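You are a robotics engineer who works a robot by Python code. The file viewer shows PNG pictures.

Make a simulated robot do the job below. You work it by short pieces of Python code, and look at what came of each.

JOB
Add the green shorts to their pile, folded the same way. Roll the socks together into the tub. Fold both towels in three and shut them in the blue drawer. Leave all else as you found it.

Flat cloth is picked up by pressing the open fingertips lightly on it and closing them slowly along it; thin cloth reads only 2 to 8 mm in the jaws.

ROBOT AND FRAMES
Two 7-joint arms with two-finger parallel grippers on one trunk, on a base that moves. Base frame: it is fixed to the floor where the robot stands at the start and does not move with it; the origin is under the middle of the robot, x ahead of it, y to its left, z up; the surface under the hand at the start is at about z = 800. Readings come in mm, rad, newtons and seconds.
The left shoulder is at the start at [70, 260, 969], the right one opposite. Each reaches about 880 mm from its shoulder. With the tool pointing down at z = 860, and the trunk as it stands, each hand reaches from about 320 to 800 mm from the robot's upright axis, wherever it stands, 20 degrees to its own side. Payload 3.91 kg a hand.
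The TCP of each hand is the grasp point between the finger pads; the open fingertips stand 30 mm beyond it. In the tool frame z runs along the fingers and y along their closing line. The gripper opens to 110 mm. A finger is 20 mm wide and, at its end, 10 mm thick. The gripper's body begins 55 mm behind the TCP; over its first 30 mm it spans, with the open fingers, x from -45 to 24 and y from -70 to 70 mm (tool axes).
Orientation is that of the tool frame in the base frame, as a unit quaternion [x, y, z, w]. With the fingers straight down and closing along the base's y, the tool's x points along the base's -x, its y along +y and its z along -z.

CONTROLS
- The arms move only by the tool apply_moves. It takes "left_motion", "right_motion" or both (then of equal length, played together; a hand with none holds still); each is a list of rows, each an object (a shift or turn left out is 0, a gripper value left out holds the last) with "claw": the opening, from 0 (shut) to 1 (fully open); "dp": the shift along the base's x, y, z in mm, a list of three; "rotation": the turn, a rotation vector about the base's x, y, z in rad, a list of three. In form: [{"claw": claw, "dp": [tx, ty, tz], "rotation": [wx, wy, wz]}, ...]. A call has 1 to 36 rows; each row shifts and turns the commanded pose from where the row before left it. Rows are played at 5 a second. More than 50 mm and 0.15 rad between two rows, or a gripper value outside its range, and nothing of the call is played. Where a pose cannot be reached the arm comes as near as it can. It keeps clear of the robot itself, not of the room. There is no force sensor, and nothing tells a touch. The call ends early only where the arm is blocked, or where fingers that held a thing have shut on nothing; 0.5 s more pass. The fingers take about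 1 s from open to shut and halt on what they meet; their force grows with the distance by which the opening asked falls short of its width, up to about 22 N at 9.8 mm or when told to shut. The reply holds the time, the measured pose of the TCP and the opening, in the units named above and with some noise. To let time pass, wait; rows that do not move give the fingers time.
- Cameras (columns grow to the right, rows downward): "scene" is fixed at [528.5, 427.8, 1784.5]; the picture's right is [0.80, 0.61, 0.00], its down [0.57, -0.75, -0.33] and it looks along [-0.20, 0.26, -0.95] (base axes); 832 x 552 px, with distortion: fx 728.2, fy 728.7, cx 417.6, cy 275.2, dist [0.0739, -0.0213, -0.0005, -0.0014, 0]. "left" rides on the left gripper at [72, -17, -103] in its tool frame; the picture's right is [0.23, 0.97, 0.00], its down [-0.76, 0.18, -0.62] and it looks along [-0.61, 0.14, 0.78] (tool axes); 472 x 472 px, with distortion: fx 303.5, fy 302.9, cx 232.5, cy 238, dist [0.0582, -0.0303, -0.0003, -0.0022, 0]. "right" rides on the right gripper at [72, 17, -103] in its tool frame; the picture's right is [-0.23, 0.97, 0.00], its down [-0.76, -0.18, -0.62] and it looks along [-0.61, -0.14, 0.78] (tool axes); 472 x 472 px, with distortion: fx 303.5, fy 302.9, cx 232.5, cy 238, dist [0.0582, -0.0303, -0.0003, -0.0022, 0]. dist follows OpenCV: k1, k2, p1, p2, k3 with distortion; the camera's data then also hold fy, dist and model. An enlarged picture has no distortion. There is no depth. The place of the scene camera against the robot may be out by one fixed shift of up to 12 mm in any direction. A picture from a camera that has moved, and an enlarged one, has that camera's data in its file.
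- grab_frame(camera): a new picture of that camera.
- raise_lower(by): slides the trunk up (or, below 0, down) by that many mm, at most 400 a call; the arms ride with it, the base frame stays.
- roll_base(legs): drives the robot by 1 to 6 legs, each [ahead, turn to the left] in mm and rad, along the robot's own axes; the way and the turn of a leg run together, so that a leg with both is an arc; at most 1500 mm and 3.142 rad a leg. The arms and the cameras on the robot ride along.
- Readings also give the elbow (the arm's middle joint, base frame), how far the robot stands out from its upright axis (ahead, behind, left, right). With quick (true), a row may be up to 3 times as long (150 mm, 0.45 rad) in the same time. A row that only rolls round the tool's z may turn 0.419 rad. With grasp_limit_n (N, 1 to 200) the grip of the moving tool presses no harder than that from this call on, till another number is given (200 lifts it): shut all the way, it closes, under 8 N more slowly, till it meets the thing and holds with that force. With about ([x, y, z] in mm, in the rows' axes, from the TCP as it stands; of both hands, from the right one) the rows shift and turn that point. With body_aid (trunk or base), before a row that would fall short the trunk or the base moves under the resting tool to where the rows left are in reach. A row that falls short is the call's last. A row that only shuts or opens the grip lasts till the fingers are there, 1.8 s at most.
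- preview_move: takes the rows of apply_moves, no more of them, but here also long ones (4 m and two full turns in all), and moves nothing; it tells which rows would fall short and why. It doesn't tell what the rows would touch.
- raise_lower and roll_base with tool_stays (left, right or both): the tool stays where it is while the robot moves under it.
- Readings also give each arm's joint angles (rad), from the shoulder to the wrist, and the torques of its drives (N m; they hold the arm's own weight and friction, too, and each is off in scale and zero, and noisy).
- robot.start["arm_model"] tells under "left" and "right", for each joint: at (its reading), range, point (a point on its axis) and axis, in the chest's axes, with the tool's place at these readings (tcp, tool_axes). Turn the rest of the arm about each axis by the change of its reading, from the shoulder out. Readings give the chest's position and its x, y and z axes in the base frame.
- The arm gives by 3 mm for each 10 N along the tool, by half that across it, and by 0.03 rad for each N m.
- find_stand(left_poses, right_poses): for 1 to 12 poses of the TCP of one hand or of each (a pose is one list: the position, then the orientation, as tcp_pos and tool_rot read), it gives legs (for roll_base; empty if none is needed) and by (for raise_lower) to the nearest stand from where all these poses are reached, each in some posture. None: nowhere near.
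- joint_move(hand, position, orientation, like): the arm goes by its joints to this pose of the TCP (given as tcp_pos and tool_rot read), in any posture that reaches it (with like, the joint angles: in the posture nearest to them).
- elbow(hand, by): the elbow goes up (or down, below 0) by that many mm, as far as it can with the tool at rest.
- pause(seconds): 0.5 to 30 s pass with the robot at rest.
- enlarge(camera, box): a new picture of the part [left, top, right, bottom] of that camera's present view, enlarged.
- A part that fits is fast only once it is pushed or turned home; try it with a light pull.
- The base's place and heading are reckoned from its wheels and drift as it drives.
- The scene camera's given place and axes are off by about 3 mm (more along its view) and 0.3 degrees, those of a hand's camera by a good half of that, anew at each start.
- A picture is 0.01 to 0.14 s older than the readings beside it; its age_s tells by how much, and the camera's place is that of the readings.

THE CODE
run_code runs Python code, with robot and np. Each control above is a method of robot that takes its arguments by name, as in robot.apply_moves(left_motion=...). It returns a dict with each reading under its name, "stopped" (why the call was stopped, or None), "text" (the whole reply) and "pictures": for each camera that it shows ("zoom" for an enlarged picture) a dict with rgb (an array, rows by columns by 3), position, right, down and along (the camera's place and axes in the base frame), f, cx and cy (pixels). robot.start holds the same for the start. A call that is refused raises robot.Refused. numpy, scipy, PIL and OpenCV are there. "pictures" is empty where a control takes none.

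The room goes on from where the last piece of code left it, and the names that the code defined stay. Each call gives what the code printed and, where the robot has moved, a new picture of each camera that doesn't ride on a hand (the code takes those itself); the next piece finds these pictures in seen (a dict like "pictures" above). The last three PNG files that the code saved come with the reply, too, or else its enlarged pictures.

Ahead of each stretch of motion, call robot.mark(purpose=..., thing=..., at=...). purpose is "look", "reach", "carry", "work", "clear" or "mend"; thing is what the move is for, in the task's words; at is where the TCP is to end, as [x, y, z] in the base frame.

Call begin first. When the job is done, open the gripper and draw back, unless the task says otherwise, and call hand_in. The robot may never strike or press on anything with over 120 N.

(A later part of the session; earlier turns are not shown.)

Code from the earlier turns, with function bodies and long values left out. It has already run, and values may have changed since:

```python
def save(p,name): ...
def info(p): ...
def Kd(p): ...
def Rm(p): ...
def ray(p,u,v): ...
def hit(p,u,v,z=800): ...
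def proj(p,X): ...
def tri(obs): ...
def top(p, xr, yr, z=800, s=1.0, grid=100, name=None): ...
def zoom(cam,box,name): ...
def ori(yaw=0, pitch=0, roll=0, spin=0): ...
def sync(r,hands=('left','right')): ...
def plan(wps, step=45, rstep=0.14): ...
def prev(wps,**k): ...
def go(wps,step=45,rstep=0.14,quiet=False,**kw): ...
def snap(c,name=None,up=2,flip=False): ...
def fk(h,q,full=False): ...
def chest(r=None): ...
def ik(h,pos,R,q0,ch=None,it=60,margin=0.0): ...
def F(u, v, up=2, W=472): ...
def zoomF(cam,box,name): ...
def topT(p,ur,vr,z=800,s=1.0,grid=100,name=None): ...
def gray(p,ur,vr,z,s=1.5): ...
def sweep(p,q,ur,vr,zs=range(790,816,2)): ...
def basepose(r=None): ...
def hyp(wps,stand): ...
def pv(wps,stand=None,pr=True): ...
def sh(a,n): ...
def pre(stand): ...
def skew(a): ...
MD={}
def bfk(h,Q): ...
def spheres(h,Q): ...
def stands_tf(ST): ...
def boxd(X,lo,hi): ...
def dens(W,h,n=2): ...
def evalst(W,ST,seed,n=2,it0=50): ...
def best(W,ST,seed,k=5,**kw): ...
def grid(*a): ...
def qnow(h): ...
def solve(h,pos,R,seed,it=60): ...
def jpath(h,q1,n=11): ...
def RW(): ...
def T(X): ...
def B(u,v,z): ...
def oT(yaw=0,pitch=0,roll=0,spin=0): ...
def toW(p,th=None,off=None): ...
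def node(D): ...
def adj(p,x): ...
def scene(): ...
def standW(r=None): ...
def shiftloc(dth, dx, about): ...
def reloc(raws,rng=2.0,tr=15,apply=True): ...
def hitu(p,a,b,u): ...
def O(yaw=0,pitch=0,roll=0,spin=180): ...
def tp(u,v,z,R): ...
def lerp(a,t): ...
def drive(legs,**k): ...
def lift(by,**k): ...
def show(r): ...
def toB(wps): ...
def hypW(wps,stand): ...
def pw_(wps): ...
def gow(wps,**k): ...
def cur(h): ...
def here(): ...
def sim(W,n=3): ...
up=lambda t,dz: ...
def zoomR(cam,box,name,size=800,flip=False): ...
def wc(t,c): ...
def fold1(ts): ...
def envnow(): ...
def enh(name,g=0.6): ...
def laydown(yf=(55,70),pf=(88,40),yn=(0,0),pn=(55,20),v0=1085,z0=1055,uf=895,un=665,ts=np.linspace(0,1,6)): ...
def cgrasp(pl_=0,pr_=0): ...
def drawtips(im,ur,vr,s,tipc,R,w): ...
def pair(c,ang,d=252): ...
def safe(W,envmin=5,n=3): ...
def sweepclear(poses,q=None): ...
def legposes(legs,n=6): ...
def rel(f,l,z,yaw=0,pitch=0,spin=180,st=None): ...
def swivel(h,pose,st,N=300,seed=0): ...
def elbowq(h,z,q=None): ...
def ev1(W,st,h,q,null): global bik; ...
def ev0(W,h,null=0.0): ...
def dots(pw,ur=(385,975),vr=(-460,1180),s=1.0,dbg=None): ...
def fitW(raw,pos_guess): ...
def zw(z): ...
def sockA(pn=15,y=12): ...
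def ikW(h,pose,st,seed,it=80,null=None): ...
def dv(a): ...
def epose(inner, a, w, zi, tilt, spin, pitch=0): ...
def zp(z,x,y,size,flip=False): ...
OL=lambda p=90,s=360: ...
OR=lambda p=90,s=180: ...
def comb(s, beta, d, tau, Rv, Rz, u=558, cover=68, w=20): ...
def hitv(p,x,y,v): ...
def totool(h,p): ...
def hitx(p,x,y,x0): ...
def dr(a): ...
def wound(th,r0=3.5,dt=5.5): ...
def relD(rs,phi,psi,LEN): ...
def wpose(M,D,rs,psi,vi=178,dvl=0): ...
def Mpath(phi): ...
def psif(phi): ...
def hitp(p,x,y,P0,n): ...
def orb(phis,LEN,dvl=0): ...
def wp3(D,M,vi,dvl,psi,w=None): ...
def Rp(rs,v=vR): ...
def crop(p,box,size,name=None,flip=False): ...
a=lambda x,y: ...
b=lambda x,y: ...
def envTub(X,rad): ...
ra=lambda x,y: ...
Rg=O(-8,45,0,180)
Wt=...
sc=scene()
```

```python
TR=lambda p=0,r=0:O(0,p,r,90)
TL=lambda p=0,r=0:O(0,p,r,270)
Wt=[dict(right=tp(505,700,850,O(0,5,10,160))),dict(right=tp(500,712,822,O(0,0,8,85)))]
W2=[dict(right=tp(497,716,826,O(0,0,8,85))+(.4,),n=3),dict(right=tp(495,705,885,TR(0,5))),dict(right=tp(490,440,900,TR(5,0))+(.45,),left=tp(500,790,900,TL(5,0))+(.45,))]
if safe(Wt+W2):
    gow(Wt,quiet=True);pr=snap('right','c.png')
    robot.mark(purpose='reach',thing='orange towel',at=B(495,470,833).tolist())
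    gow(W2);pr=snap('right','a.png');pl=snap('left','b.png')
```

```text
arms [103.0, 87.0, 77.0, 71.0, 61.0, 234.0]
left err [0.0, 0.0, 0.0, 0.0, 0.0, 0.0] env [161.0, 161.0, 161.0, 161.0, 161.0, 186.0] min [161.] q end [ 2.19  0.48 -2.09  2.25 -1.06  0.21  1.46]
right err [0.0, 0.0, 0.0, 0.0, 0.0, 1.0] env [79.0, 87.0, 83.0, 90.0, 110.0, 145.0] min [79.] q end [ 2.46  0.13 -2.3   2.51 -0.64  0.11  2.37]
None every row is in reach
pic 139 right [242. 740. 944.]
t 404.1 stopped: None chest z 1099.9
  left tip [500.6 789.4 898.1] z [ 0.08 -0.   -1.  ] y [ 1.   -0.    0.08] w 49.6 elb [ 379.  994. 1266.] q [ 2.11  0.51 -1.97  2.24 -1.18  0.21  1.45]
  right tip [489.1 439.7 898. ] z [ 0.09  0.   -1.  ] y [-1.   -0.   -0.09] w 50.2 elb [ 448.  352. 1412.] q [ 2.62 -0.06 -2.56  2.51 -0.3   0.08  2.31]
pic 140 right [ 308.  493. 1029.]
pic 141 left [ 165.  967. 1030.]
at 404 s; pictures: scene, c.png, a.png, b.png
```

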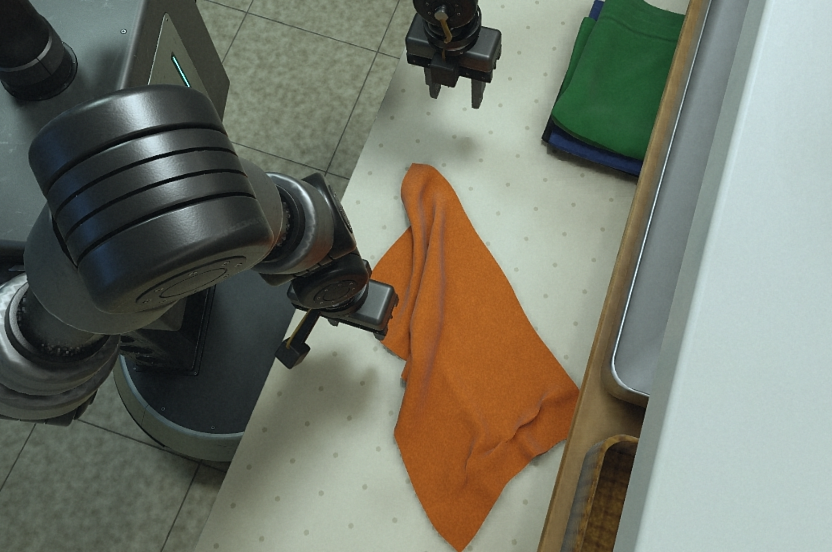

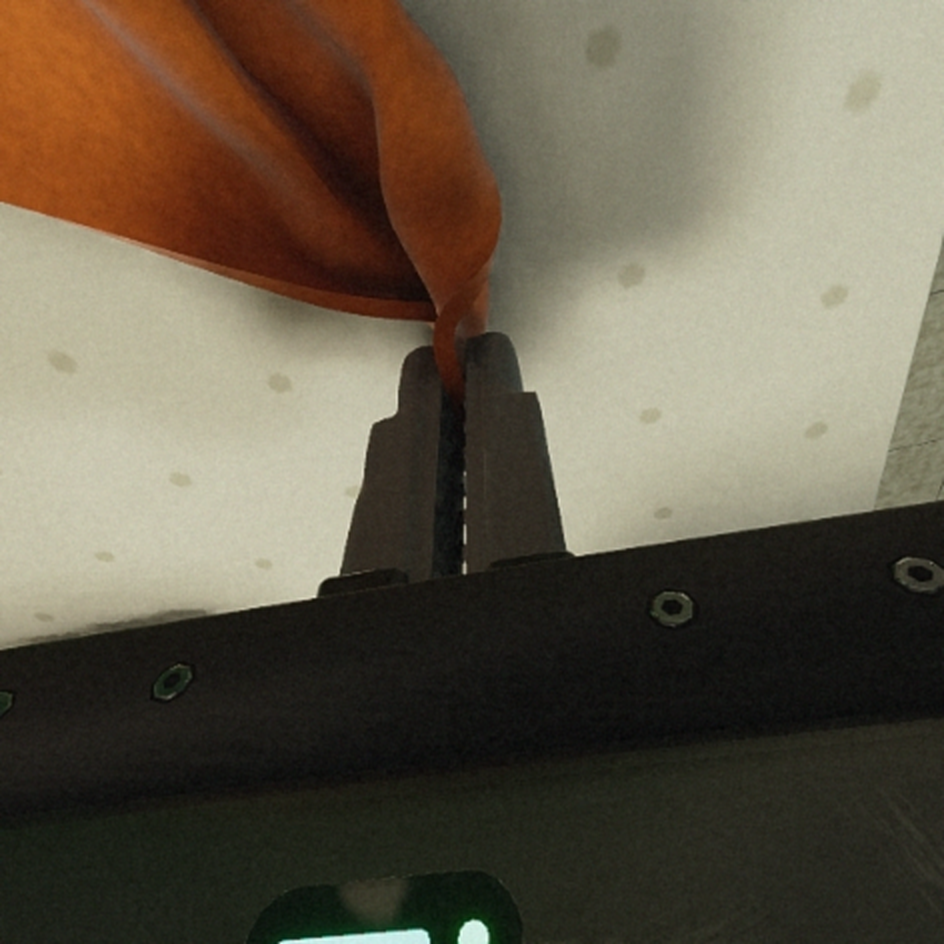

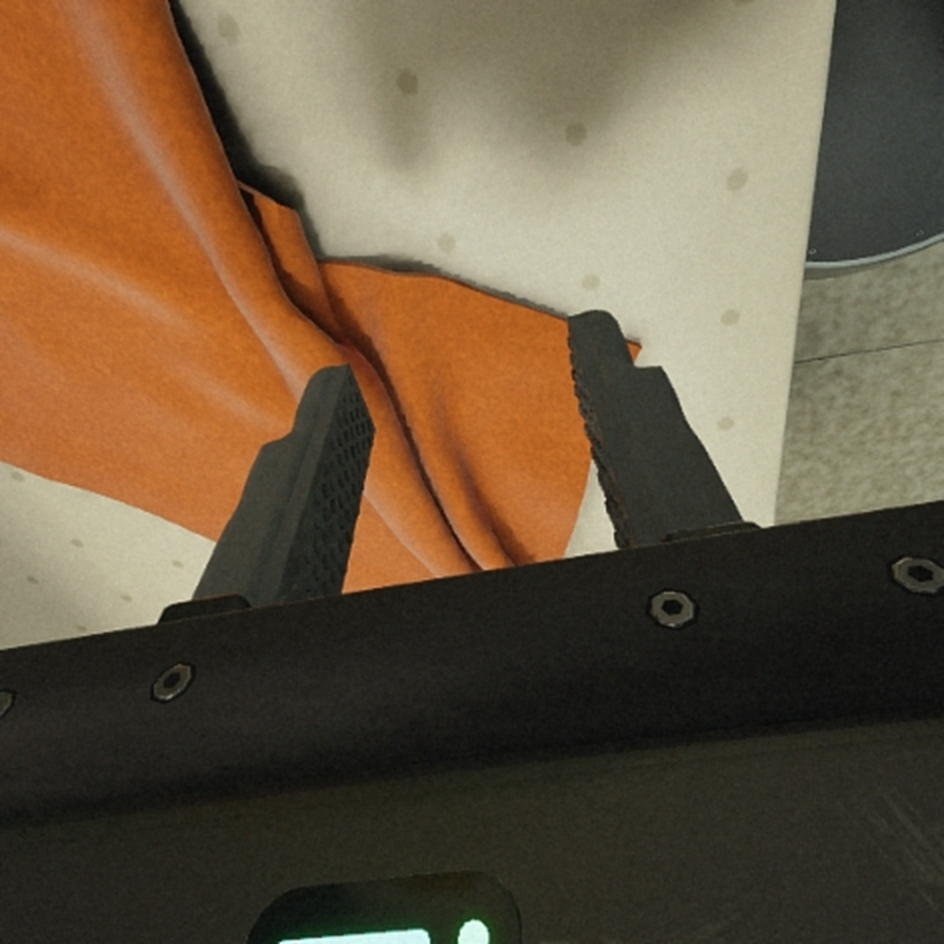

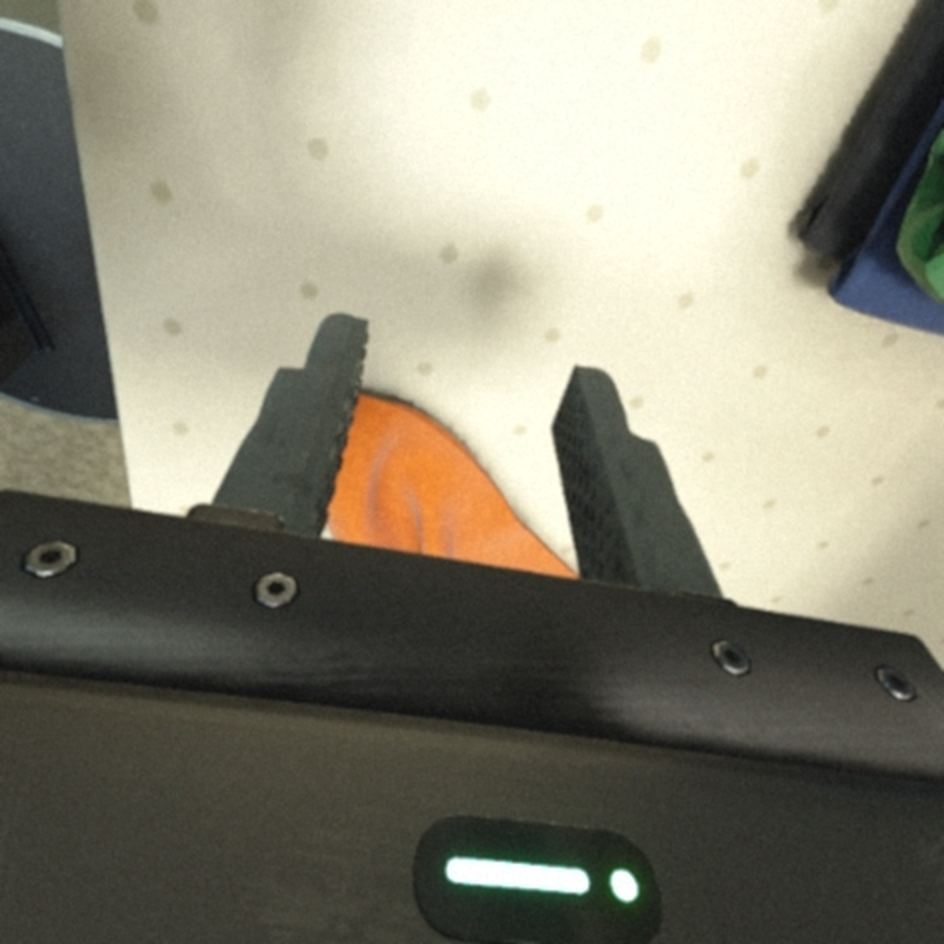

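```python
reloc([pr,pl],rng=1.5,tr=9)
zs=zw(zoomR('scene',[370,140,490,260],'d.png',900))
top(zs,(420,580),(600,760),805,5,grid=10,name='a.png')
top(toW(pr),(400,600),(380,620),805,4,grid=20,name='b.png')
top(scene(),(380,860),(150,800),804,1.6,grid=50,name='c.png')
```

```text
reloc dots 28 / 52 dth -0.29 shift [2.5 8.5] rms 1.54
  stand [124. 506.] 13.8
at 404 s; pictures: a.png, b.png, c.png
```

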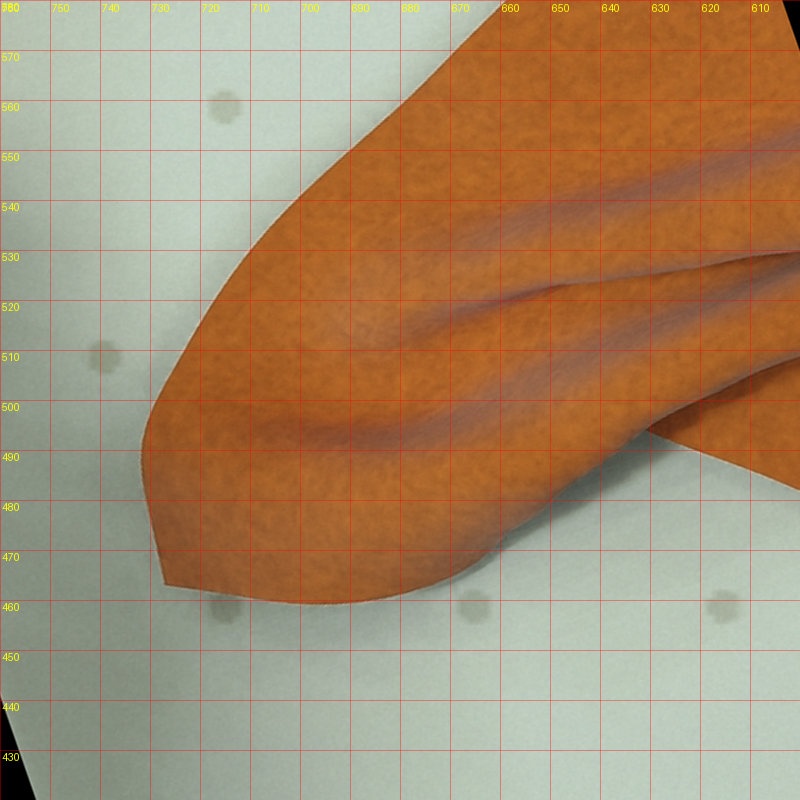

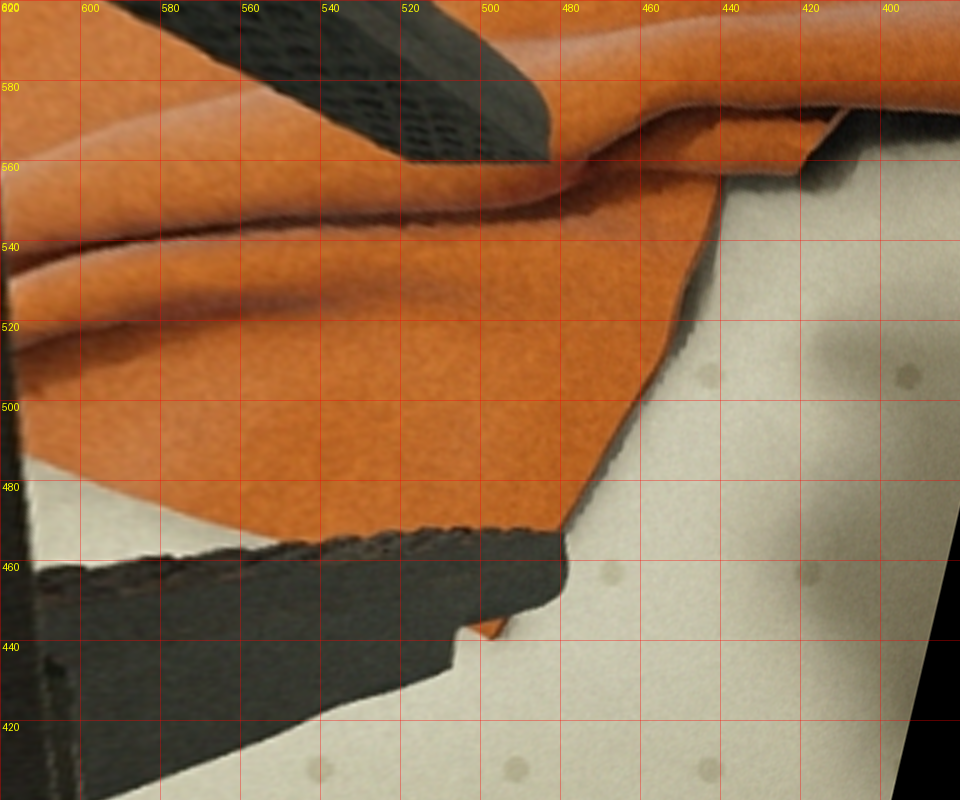

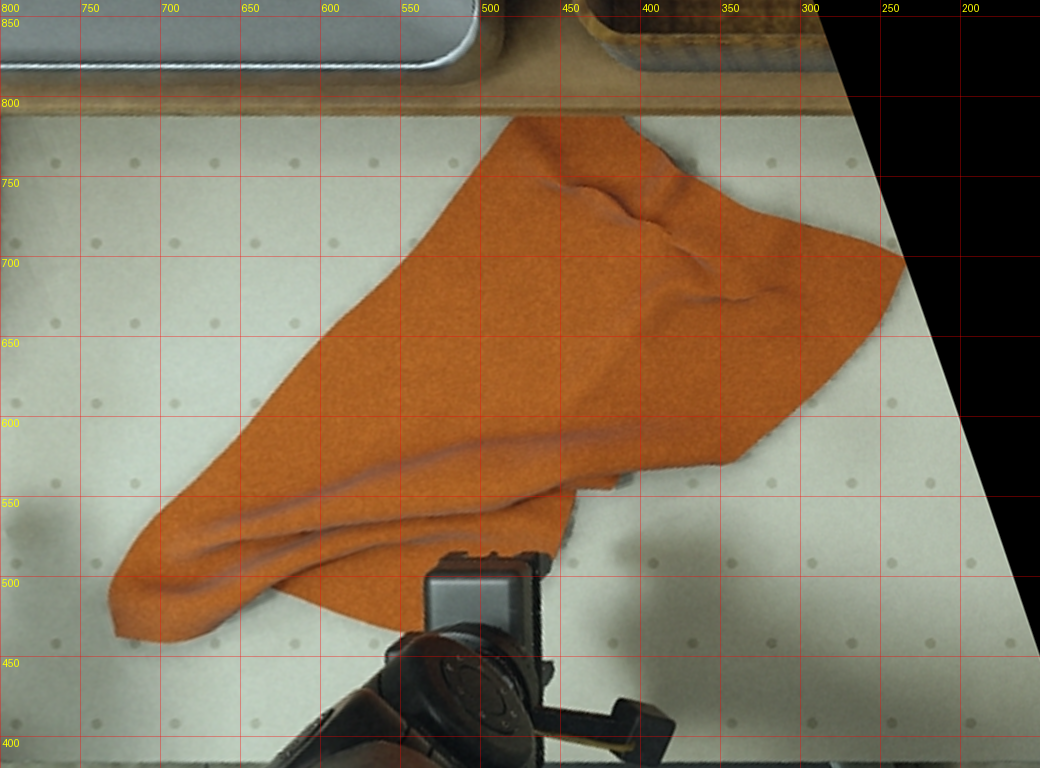

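```python
def two(u,z,vc,hs,p,r=0,c=None):
    d=dict(left=tp(u,vc+hs,z,TL(p,-r)),right=tp(u,vc-hs,z,TR(p,r)))
    if c is not None: d={k:v+(c,) for k,v in d.items()}
    return d
def foldW(vc,hs=132):
    return [two(560,1100,vc,hs,15),two(680,1260,vc,hs,45),two(520,1090,vc,hs,25),two(370,940,vc,hs,0),two(485,815,vc,hs,-25),two(560,860,vc,hs,-10),two(640,803,vc,hs,-5),two(520,950,vc,hs,10),two(380,830,vc,hs,25)]
W0_=[dict(left=tp(475,715,803,TL(5)),right=tp(455,510,803,O(-22,5,0,90)))]
res=best(W0_+foldW(595),grid([-40,-10,20],[470],[0,5,10,14],[1120,1180,1240,1300]),dict(left=qnow('left'),right=np.array([2.1,.4,-2,2,-1,.3,1.9])),k=10)
ST=grid([-40,-10,20],[470],[0,5,10,14],[1120,1180,1240,1300])
for i in np.argsort(-res['score'])[:10]: print(ST[i],[(res[h]['Q'][:,i,3].min().round(2),res[h]['Q'][:,i,3].max().round(2),res[h]['errs'][::2,i].round().tolist()) for h in('left','right')])
```

```text
[  20.  470.   10. 1240.] score 16.0 arms 81.0 ('l', 'err', 0.0, 'mar', 0.04, 'env', 40.0, 'tr', 58.0) ('r', 'err', 0.0, 'mar', 0.02, 'env', 40.0, 'tr', 34.0)
[ -10.  470.    5. 1180.] score 14.0 arms 83.0 ('l', 'err', 0.0, 'mar', 0.01, 'env', 40.0, 'tr', 74.0) ('r', 'err', 0.0, 'mar', 0.07, 'env', 40.0, 'tr', 30.0)
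[  20.  470.    5. 1240.] score 13.0 arms 83.0 ('l', 'err', 0.0, 'mar', 0.06, 'env', 40.0, 'tr', 84.0) ('r', 'err', 0.0, 'mar', 0.01, 'env', 40.0, 'tr', 33.0)
[  20.  470.    5. 1300.] score 10.0 arms 83.0 ('l', 'err', 0.0, 'mar', 0.15, 'env', 40.0, 'tr', 67.0) ('r', 'err', 0.0, 'mar', 0.0, 'env', 40.0, 'tr', 35.0)
[  20.  470.   10. 1180.] score 10.0 arms 81.0 ('l', 'err', 0.0, 'mar', 0.0, 'env', 40.0, 'tr', 67.0) ('r', 'err', 0.0, 'mar', 0.0, 'env', 40.0, 'tr', 28.0)
[  20.  470.    0. 1240.] score 6.0 arms 77.0 ('l', 'err', 0.0, 'mar', 0.0, 'env', 35.0, 'tr', 88.0) ('r', 'err', 4.0, 'mar', 0.0, 'env', 40.0, 'tr', 26.0)
[  20.  470.   14. 1180.] score -2.0 arms 78.0 ('l', 'err', 4.0, 'mar', 0.0, 'env', 40.0, 'tr', 50.0) ('r', 'err', 6.0, 'mar', 0.0, 'env', 40.0, 'tr', 27.0)
[  20.  470.   14. 1120.] score -7.0 arms 81.0 ('l', 'err', 6.0, 'mar', 0.0, 'env', 40.0, 'tr', 53.0) ('r', 'err', 7.0, 'mar', 0.0, 'env', 40.0, 'tr', 9.0)
[ -10.  470.    5. 1240.] score -10.0 arms 83.0 ('l', 'err', 3.0, 'mar', 0.0, 'env', 40.0, 'tr', 65.0) ('r', 'err', 11.0, 'mar', 0.0, 'env', 40.0, 'tr', 41.0)
[ -10.  470.   10. 1120.] score -18.0 arms 82.0 ('l', 'err', 16.0, 'mar', 0.0, 'env', 40.0, 'tr', 62.0) ('r', 'err', 0.0, 'mar', 0.1, 'env', 40.0, 'tr', 29.0)
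left [ 1.54  0.36 -2.07  1.79 -1.05 -0.22  1.22] [ 1.55  0.35 -2.28  2.38 -1.16 -0.94  1.8 ]
right [ 1.55 -0.03 -2.09  1.75 -1.12 -0.18  2.33] [ 1.63 -0.38 -2.32  2.26 -1.36 -0.58  2.87]
[  20.  470.   10. 1240.] [(np.float64(0.49), np.float64(2.38), [0.0, 0.0, 0.0, 0.0, 0.0, 0.0, 0.0, 0.0, 0.0, 0.0]), (np.float64(0.91), np.float64(2.3), [0.0, 0.0, 0.0, 0.0, 0.0, 0.0, 0.0, 0.0, 0.0, 0.0])]
[ -10.  470.    5. 1180.] [(np.float64(0.59), np.float64(2.5), [0.0, 0.0, 0.0, 0.0, 0.0, 0.0, 0.0, 0.0, 0.0, 0.0]), (np.float64(0.58), np.float64(2.26), [0.0, 0.0, 0.0, 0.0, 0.0, 0.0, 0.0, 0.0, 0.0, 0.0])]
[  20.  470.    5. 1240.] [(np.float64(0.74), np.float64(2.45), [0.0, 0.0, 0.0, 0.0, 0.0, 0.0, 0.0, 0.0, 0.0, 0.0]), (np.float64(0.68), np.float64(2.22), [0.0, 0.0, 0.0, 0.0, 0.0, 0.0, 0.0, 0.0, 0.0, 0.0])]
[  20.  470.    5. 1300.] [(np.float64(0.46), np.float64(2.34), [0.0, 0.0, 0.0, 0.0, 0.0, 0.0, 0.0, 0.0, 0.0, 0.0]), (np.float64(0.44), np.float64(2.15), [0.0, 0.0, 0.0, 0.0, 0.0, 0.0, 0.0, 0.0, 0.0, 0.0])]
[  20.  470.   10. 1180.] [(np.float64(0.67), np.float64(2.51), [0.0, 0.0, 0.0, 0.0, 0.0, 0.0, 0.0, 0.0, 0.0, 0.0]), (np.float64(1.06), np.float64(2.39), [0.0, 0.0, 0.0, 0.0, 0.0, 0.0, 0.0, 0.0, 0.0, 0.0])]
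[  20.  470.    0. 1240.] [(np.float64(0.96), np.float64(2.51), [0.0, 0.0, 0.0, 0.0, 0.0, 0.0, 0.0, 0.0, 0.0, 0.0]), (np.float64(0.45), np.float64(2.13), [0.0, 0.0, 0.0, 0.0, 0.0, 0.0, 0.0, 4.0, 0.0, 0.0])]
[  20.  470.   14. 1180.] [(np.float64(0.47), np.float64(2.46), [0.0, 0.0, 0.0, 0.0, 0.0, 0.0, 0.0, 4.0, 0.0, 0.0]), (np.float64(1.19), np.float64(2.44), [0.0, 0.0, 0.0, 0.0, 0.0, 0.0, 0.0, 0.0, 0.0, 6.0])]
[  20.  470.   14. 1120.] [(np.float64(0.62), np.float64(2.51), [0.0, 0.0, 0.0, 0.0, 0.0, 0.0, 0.0, 0.0, 0.0, 6.0]), (np.float64(1.27), np.float64(2.51), [0.0, 0.0, 0.0, 0.0, 0.0, 0.0, 0.0, 0.0, 0.0, 7.0])]
[ -10.  470.    5. 1240.] [(np.float64(0.4), np.float64(2.36), [0.0, 0.0, 0.0, 0.0, 0.0, 0.0, 0.0, 3.0, 0.0, 0.0]), (np.float64(0.53), np.float64(2.13), [0.0, 0.0, 0.0, 0.0, 0.0, 0.0, 0.0, 11.0, 0.0, 0.0])]
[ -10.  470.   10. 1120.] [(np.float64(0.65), np.float64(2.51), [0.0, 0.0, 0.0, 0.0, 0.0, 0.0, 0.0, 16.0, 0.0, 0.0]), (np.float64(0.93), np.float64(2.42), [0.0, 0.0, 0.0, 0.0, 0.0, 0.0, 0.0, 0.0, 0.0, 0.0])]
at 404 s; pictures: none, as the robot has not moved
```

```python
def rep(res,ST,k=6):
    for i in np.argsort(-res['score'])[:k]: print(ST[i],'sc',res['score'][i].round(),[(h[0],float(res[h]['Q'][:,i,3].min().round(2)),float(res[h]['Q'][:,i,3].max().round(2)),float(res[h]['mar'][i].round(2)),int(np.argmin(np.minimum(res[h]['Q'][:,i]-MD[h]['lo'],MD[h]['hi']-res[h]['Q'][:,i]).min(0)))+1,int(res[h]['err'][i]),int(res[h]['tr'][i])) for h in res if h in('left','right')])
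ST=grid([-50,-25,0,25,50],[490],[0],[1120,1180,1240,1300])
sd=dict(left=qnow('left'),right=np.array([2.1,.4,-2,2,-1,.3,1.9]))
res=evalst(W0_+foldW(495),ST,sd);rep(res,ST,10)
```

```text
[   0.  490.    0. 1240.] sc 54.0 [('l', 0.64, 2.37, 0.15, 4, 0, 64), ('r', 0.61, 2.35, 0.16, 4, 0, 57)]
[  25.  490.    0. 1300.] sc 37.0 [('l', 0.65, 2.34, 0.09, 5, 0, 54), ('r', 0.62, 2.33, 0.09, 5, 0, 52)]
[  25.  490.    0. 1240.] sc 34.0 [('l', 0.89, 2.43, 0.08, 4, 0, 48), ('r', 0.88, 2.42, 0.1, 4, 0, 46)]
[ -25.  490.    0. 1180.] sc 22.0 [('l', 0.57, 2.43, 0.07, 3, 0, 61), ('r', 0.55, 2.41, 0.04, 3, 0, 57)]
[   0.  490.    0. 1180.] sc 13.0 [('l', 0.83, 2.5, 0.01, 4, 0, 55), ('r', 0.81, 2.49, 0.03, 4, 0, 53)]
[  50.  490.    0. 1300.] sc 10.0 [('l', 0.89, 2.42, 0.0, 3, 0, 27), ('r', 0.87, 2.4, 0.01, 5, 0, 26)]
[ -25.  490.    0. 1120.] sc 10.0 [('l', 0.69, 2.51, 0.0, 4, 0, 51), ('r', 0.67, 2.5, 0.01, 4, 0, 47)]
[   0.  490.    0. 1300.] sc 7.0 [('l', 0.37, 2.26, 0.0, 3, 1, 48), ('r', 0.39, 2.25, 0.0, 3, 3, 47)]
[  50.  490.    0. 1240.] sc 6.0 [('l', 1.09, 2.5, 0.0, 2, 3, 18), ('r', 1.07, 2.48, 0.0, 2, 2, 16)]
[ -25.  490.    0. 1240.] sc -34.0 [('l', 0.52, 2.3, 0.0, 3, 10, 58), ('r', 0.57, 2.28, 0.0, 3, 15, 57)]
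at 404 s; pictures: none, as the robot has not moved
```

```python
sweepclear(legposes([(-116,-13.8)],4))
robot.mark(purpose='reach',thing='orange towel',at=B(455,510,833).tolist())
h0=standW()[1];drive([(-116,-14.1)]);shiftloc(np.radians(-(standW()[1]-h0)*0.02),[0,0],standW()[0])
lift(140)
Wt=[dict(left=tp(470,735,870,O(0,5,0,270))+(.45,),right=tp(452,490,870,O(-22,5,0,90))+(.45,))]
if safe(Wt):
    gow(Wt);pr=snap('right','a.png');pl=snap('left','b.png');reloc([pr,pl],rng=2,tr=15)
```

```text
sweep {'left': [182.0, 184.0, 184.0, 184.0, 184.0], 'right': [184.0, 184.0, 184.0, 188.0, 191.0]}
t 406.1 stopped: None chest z 1099.7
  left tip [454.5 676.2 898.5] z [ 0.09 -0.02 -1.  ] y [ 0.96 -0.26  0.09] w 49.6 elb [ 390.  905. 1266.] q [ 2.11  0.51 -1.97  2.25 -1.18  0.2   1.45]
  right tip [351.7 340.4 898.2] z [ 0.09 -0.02 -1.  ] y [-0.96  0.26 -0.09] w 50.2 elb [ 289.  267. 1413.] q [ 2.62 -0.06 -2.56  2.51 -0.3   0.08  2.32]
  stand (odometry) [ 13. 494.] -1.0 [490.0, 280.0, 500.0, 320.0]
t 408.3 stopped: None chest z 1240.0
  left tip [ 453.3  678.7 1037.6] z [ 0.08 -0.02 -1.  ] y [ 0.96 -0.26  0.09] w 49.6 elb [ 389.  908. 1406.] q [ 2.11  0.51 -1.97  2.25 -1.18  0.2   1.45]
  right tip [ 353.   342.5 1037.8] z [ 0.09 -0.02 -1.  ] y [-0.96  0.25 -0.09] w 50.2 elb [ 292.  268. 1552.] q [ 2.62 -0.06 -2.56  2.51 -0.3   0.08  2.32]
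arms [234.0, 122.0]
left err [0.0, 0.0] env [207.0, 156.0] min [156.] q end [ 1.75  0.59 -2.16  2.09 -1.06 -0.2   1.45]
right err [0.0, 0.0] env [302.0, 156.0] min [156.] q end [ 1.79 -0.15 -2.15  1.79 -0.98  0.01  2.28]
None every row is in reach
t 410.7 stopped: None chest z 1240.6
  left tip [469.6 735.4 870.9] z [ 0.09 -0.   -1.  ] y [1.   0.   0.09] w 49.6 elb [ 413.  938. 1279.] q [ 1.74  0.6  -2.15  2.1  -1.07 -0.2   1.44]
  right tip [452.3 490.4 870.3] z [ 0.08 -0.03 -1.  ] y [-0.92  0.37 -0.09] w 50.2 elb [ 444.  310. 1303.] q [ 1.78 -0.16 -2.15  1.78 -0.98  0.02  2.27]
pic 142 right [ 229.  528. 1001.]
pic 143 left [ 152.  896. 1002.]
reloc dots 24 / 48 dth 0.27 shift [ 2.  -2.6] rms 1.67
  stand [ 15. 491.] -0.4
at 411 s; pictures: scene, a.png, b.png
```

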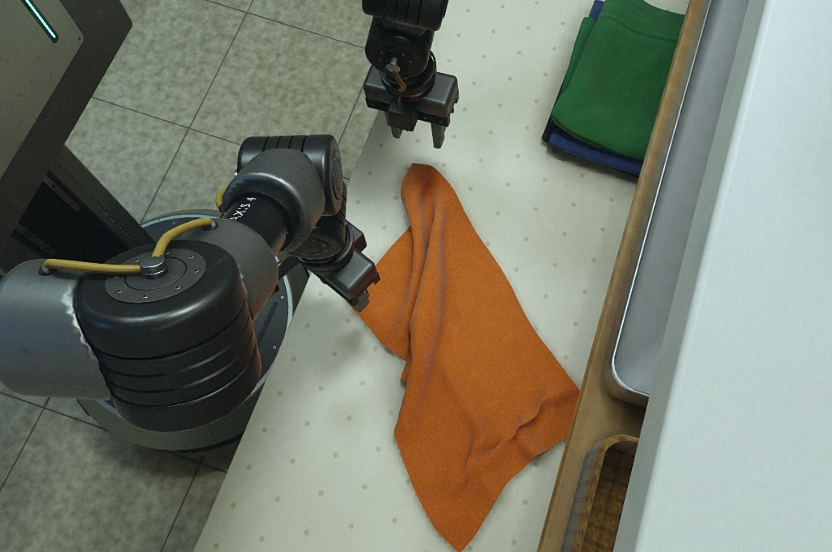

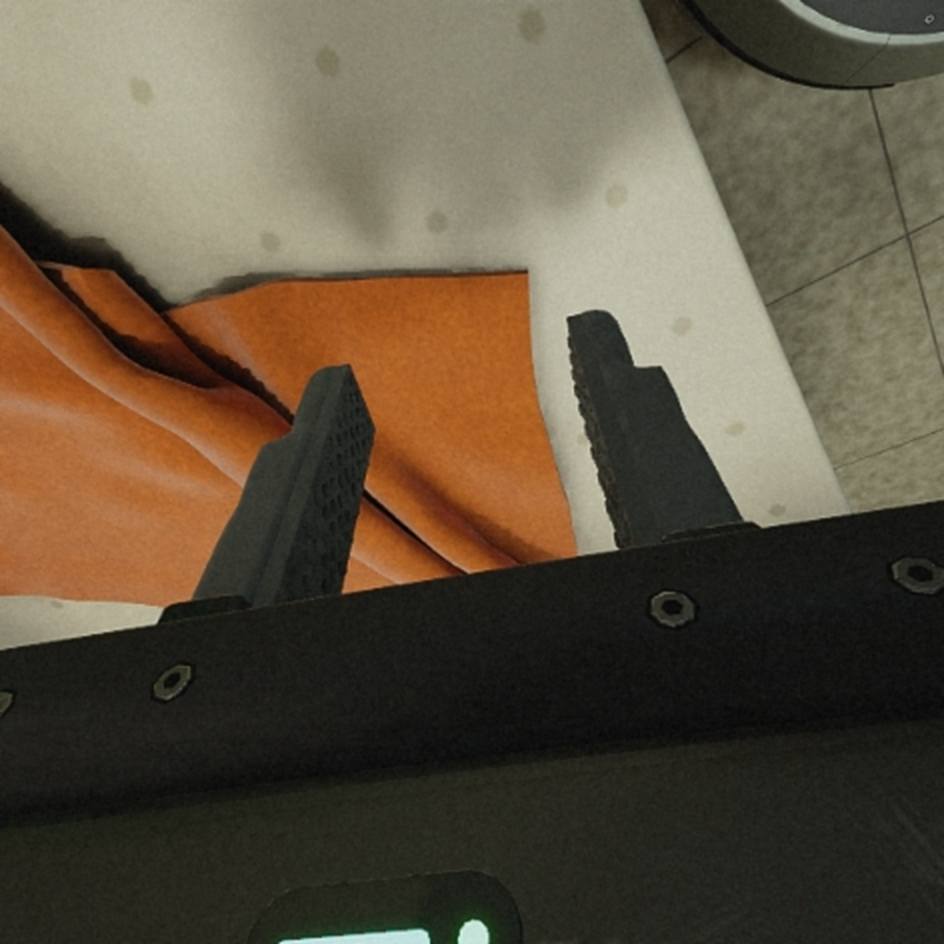

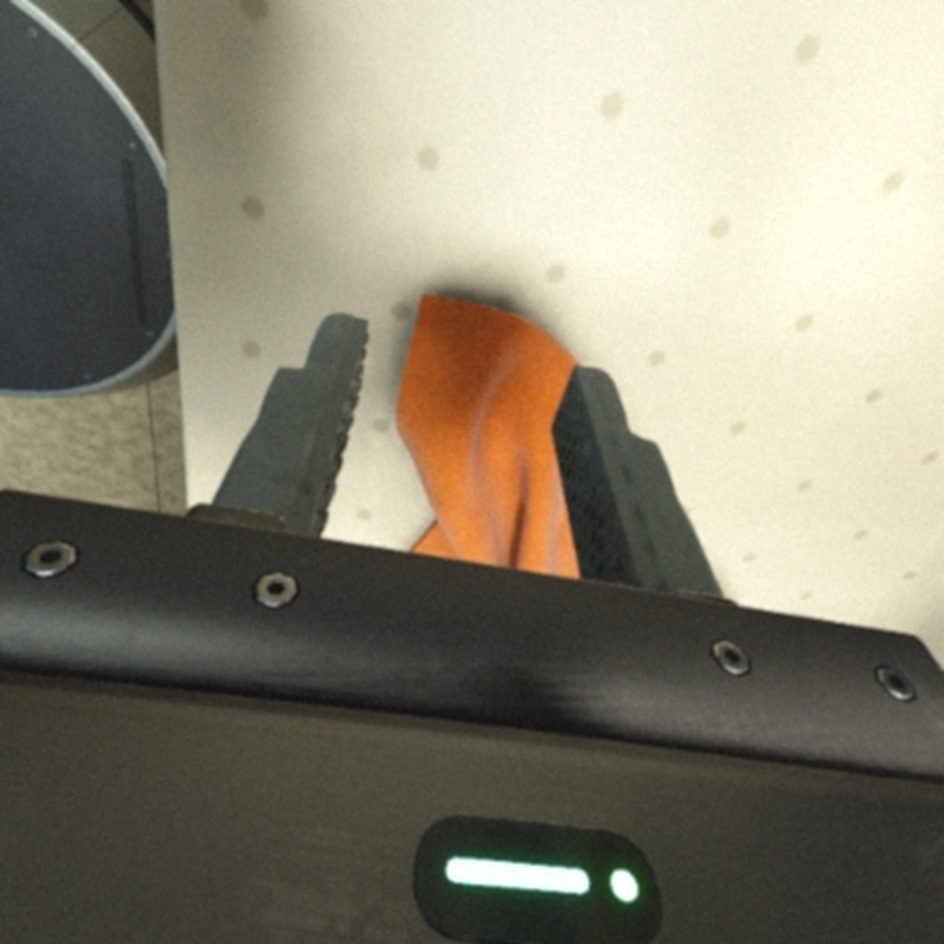

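```python
reloc([pr],rng=1,tr=9,apply=False);reloc([pl],rng=1,tr=9,apply=False)
PR=toW(pr);PL=toW(pl)
print('R corner',hit(PR,528/2,271/2,805).round(1),hit(PR,535/2,380/2,805).round(1),hit(PR,300/2,280/2,805).round(1))
sc=scene();px=proj(sc,np.array([[463,727,805.]]))[0];print('L corner',tri([(PL,422/2,294/2),(sc,*px)]))
top(PL,(420,580),(640,780),808,5,grid=10,name='a.png');zoomR('left',[170,120,320,270],'b.png',700)
```

```text
reloc dots 6 / 6 dth -0.24 shift [-1.   0.5] rms 0.39
reloc dots 17 / 39 dth -0.08 shift [0.1 1.7] rms 1.42
R corner [441.1 497.1 805. ] [459.8 533.2 805. ] [507.2 458.3 805. ]
L corner (array([463.66622033, 726.42930927, 806.3913474 ]), [0.4043756364336353, 0.4043756364334906])
at 411 s; pictures: a.png, b.png
```

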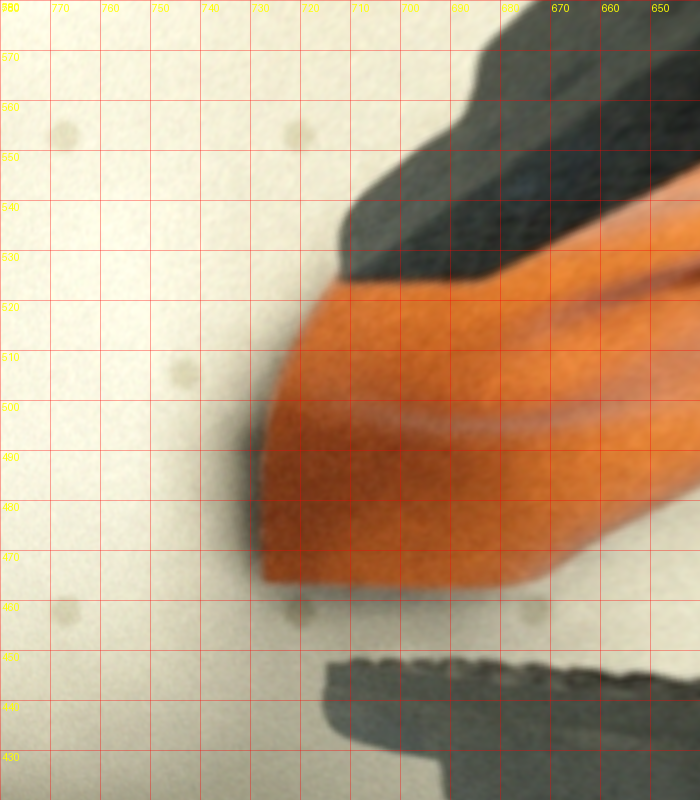

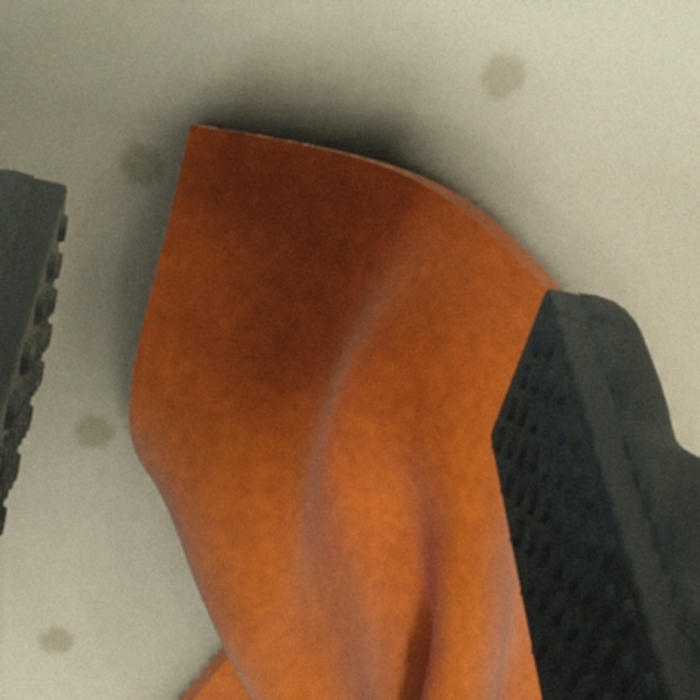

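```python
def epinch(spec,w0=50,t=4.7,zp=802.8,hover=16):
    # spec: hand -> (inner face point, direction into the cloth, spin)
    def P(w,z,tl,c=None):
        d={h:epose(I,a,w,z,tl,sp) for h,(I,a,sp) in spec.items()}
        if c is not None: d={h:v[:2]+(c,) for h,v in d.items()}
        return d
    tf=lambda w:min(9,np.degrees(np.arcsin((t+.8)/(w+10))))
    down=[P(w0,zp+hover,tf(w0)),dict(P(w0,zp,tf(w0)),n=3)]
    shut=[P(w,zp,tf(w)) for w in np.linspace(w0,13,7)[1:]]+[P(8,zp+.5,9,0)]
    return down,shut
spec=dict(left=((503,710),0,360),right=((483.8,491.6),-29,180))
down,shut=epinch(spec)
if safe(down+shut[-1:]):
    gow(down)
    pr=snap('right','a.png');pl=snap('left','b.png')
```

```text
arms [122.0, 81.0, 81.0, 84.0]
left err [0.0, 0.0, 0.0, 0.0] env [156.0, 103.0, 87.0, 85.0] min [85.] q end [ 1.52  0.53 -2.07  1.91 -1.05 -0.36  1.34]
right err [0.0, 0.0, 0.0, 0.0] env [156.0, 103.0, 87.0, 85.0] min [85.] q end [ 1.53 -0.16 -2.08  1.56 -1.16 -0.16  2.22]
None every row is in reach
t 412.0 stopped: None chest z 1237.7
  left tip [478.3 709.6 803.4] z [ 0.09 -0.   -1.  ] y [1.   0.   0.09] w 49.4 elb [ 431.  906. 1225.] q [ 1.58  0.51 -2.17  1.95 -1.   -0.28  1.39]
  right tip [463.6 503.8 803.2] z [ 0.08 -0.04 -1.  ] y [-0.87  0.49 -0.09] w 49.8 elb [ 450.  317. 1221.] q [ 1.57 -0.18 -2.12  1.57 -1.08 -0.07  2.26]
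pic 144 right [224. 549. 934.]
pic 145 left [168. 875. 934.]
at 412 s; pictures: scene, a.png, b.png
```

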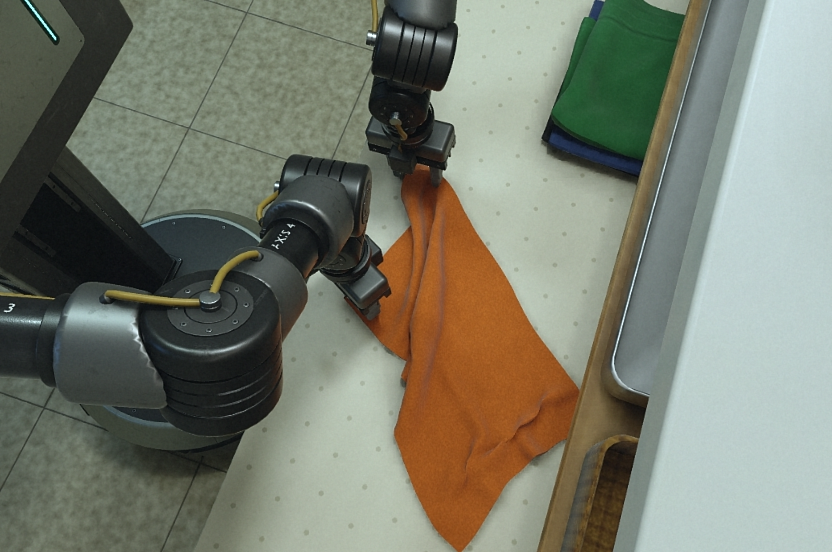

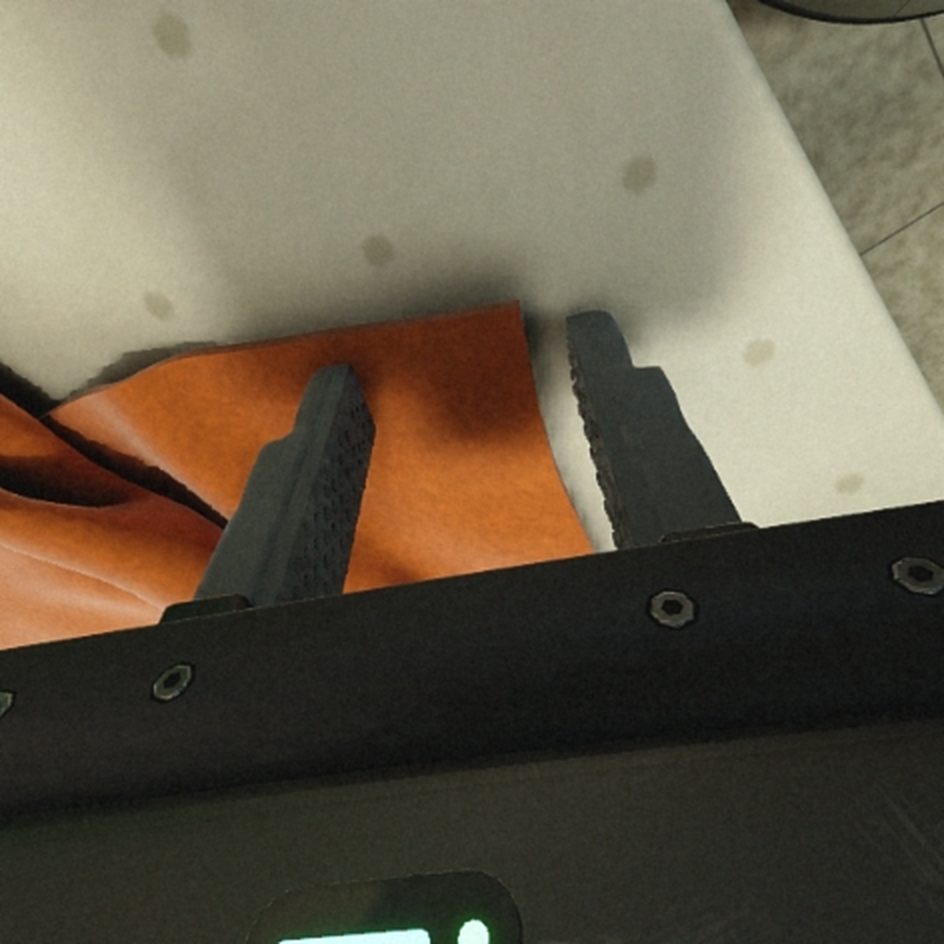

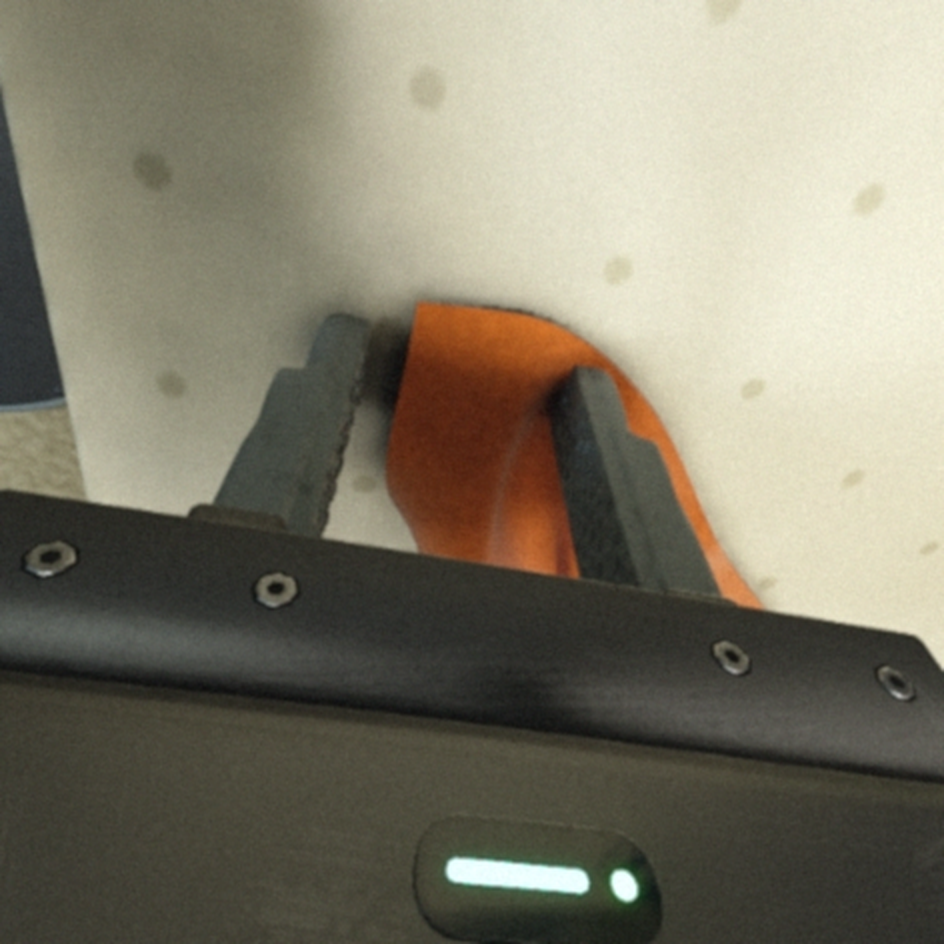

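```python
import inspect
s=scene(); top(s,(300,900),(100,1000),800,1.1,name='a.png'); snap('left','b.png'); snap('right','c.png')
```

```text
pic 146 left [168. 875. 934.]
pic 147 right [224. 549. 934.]
at 412 s; pictures: a.png, b.png, c.png
```

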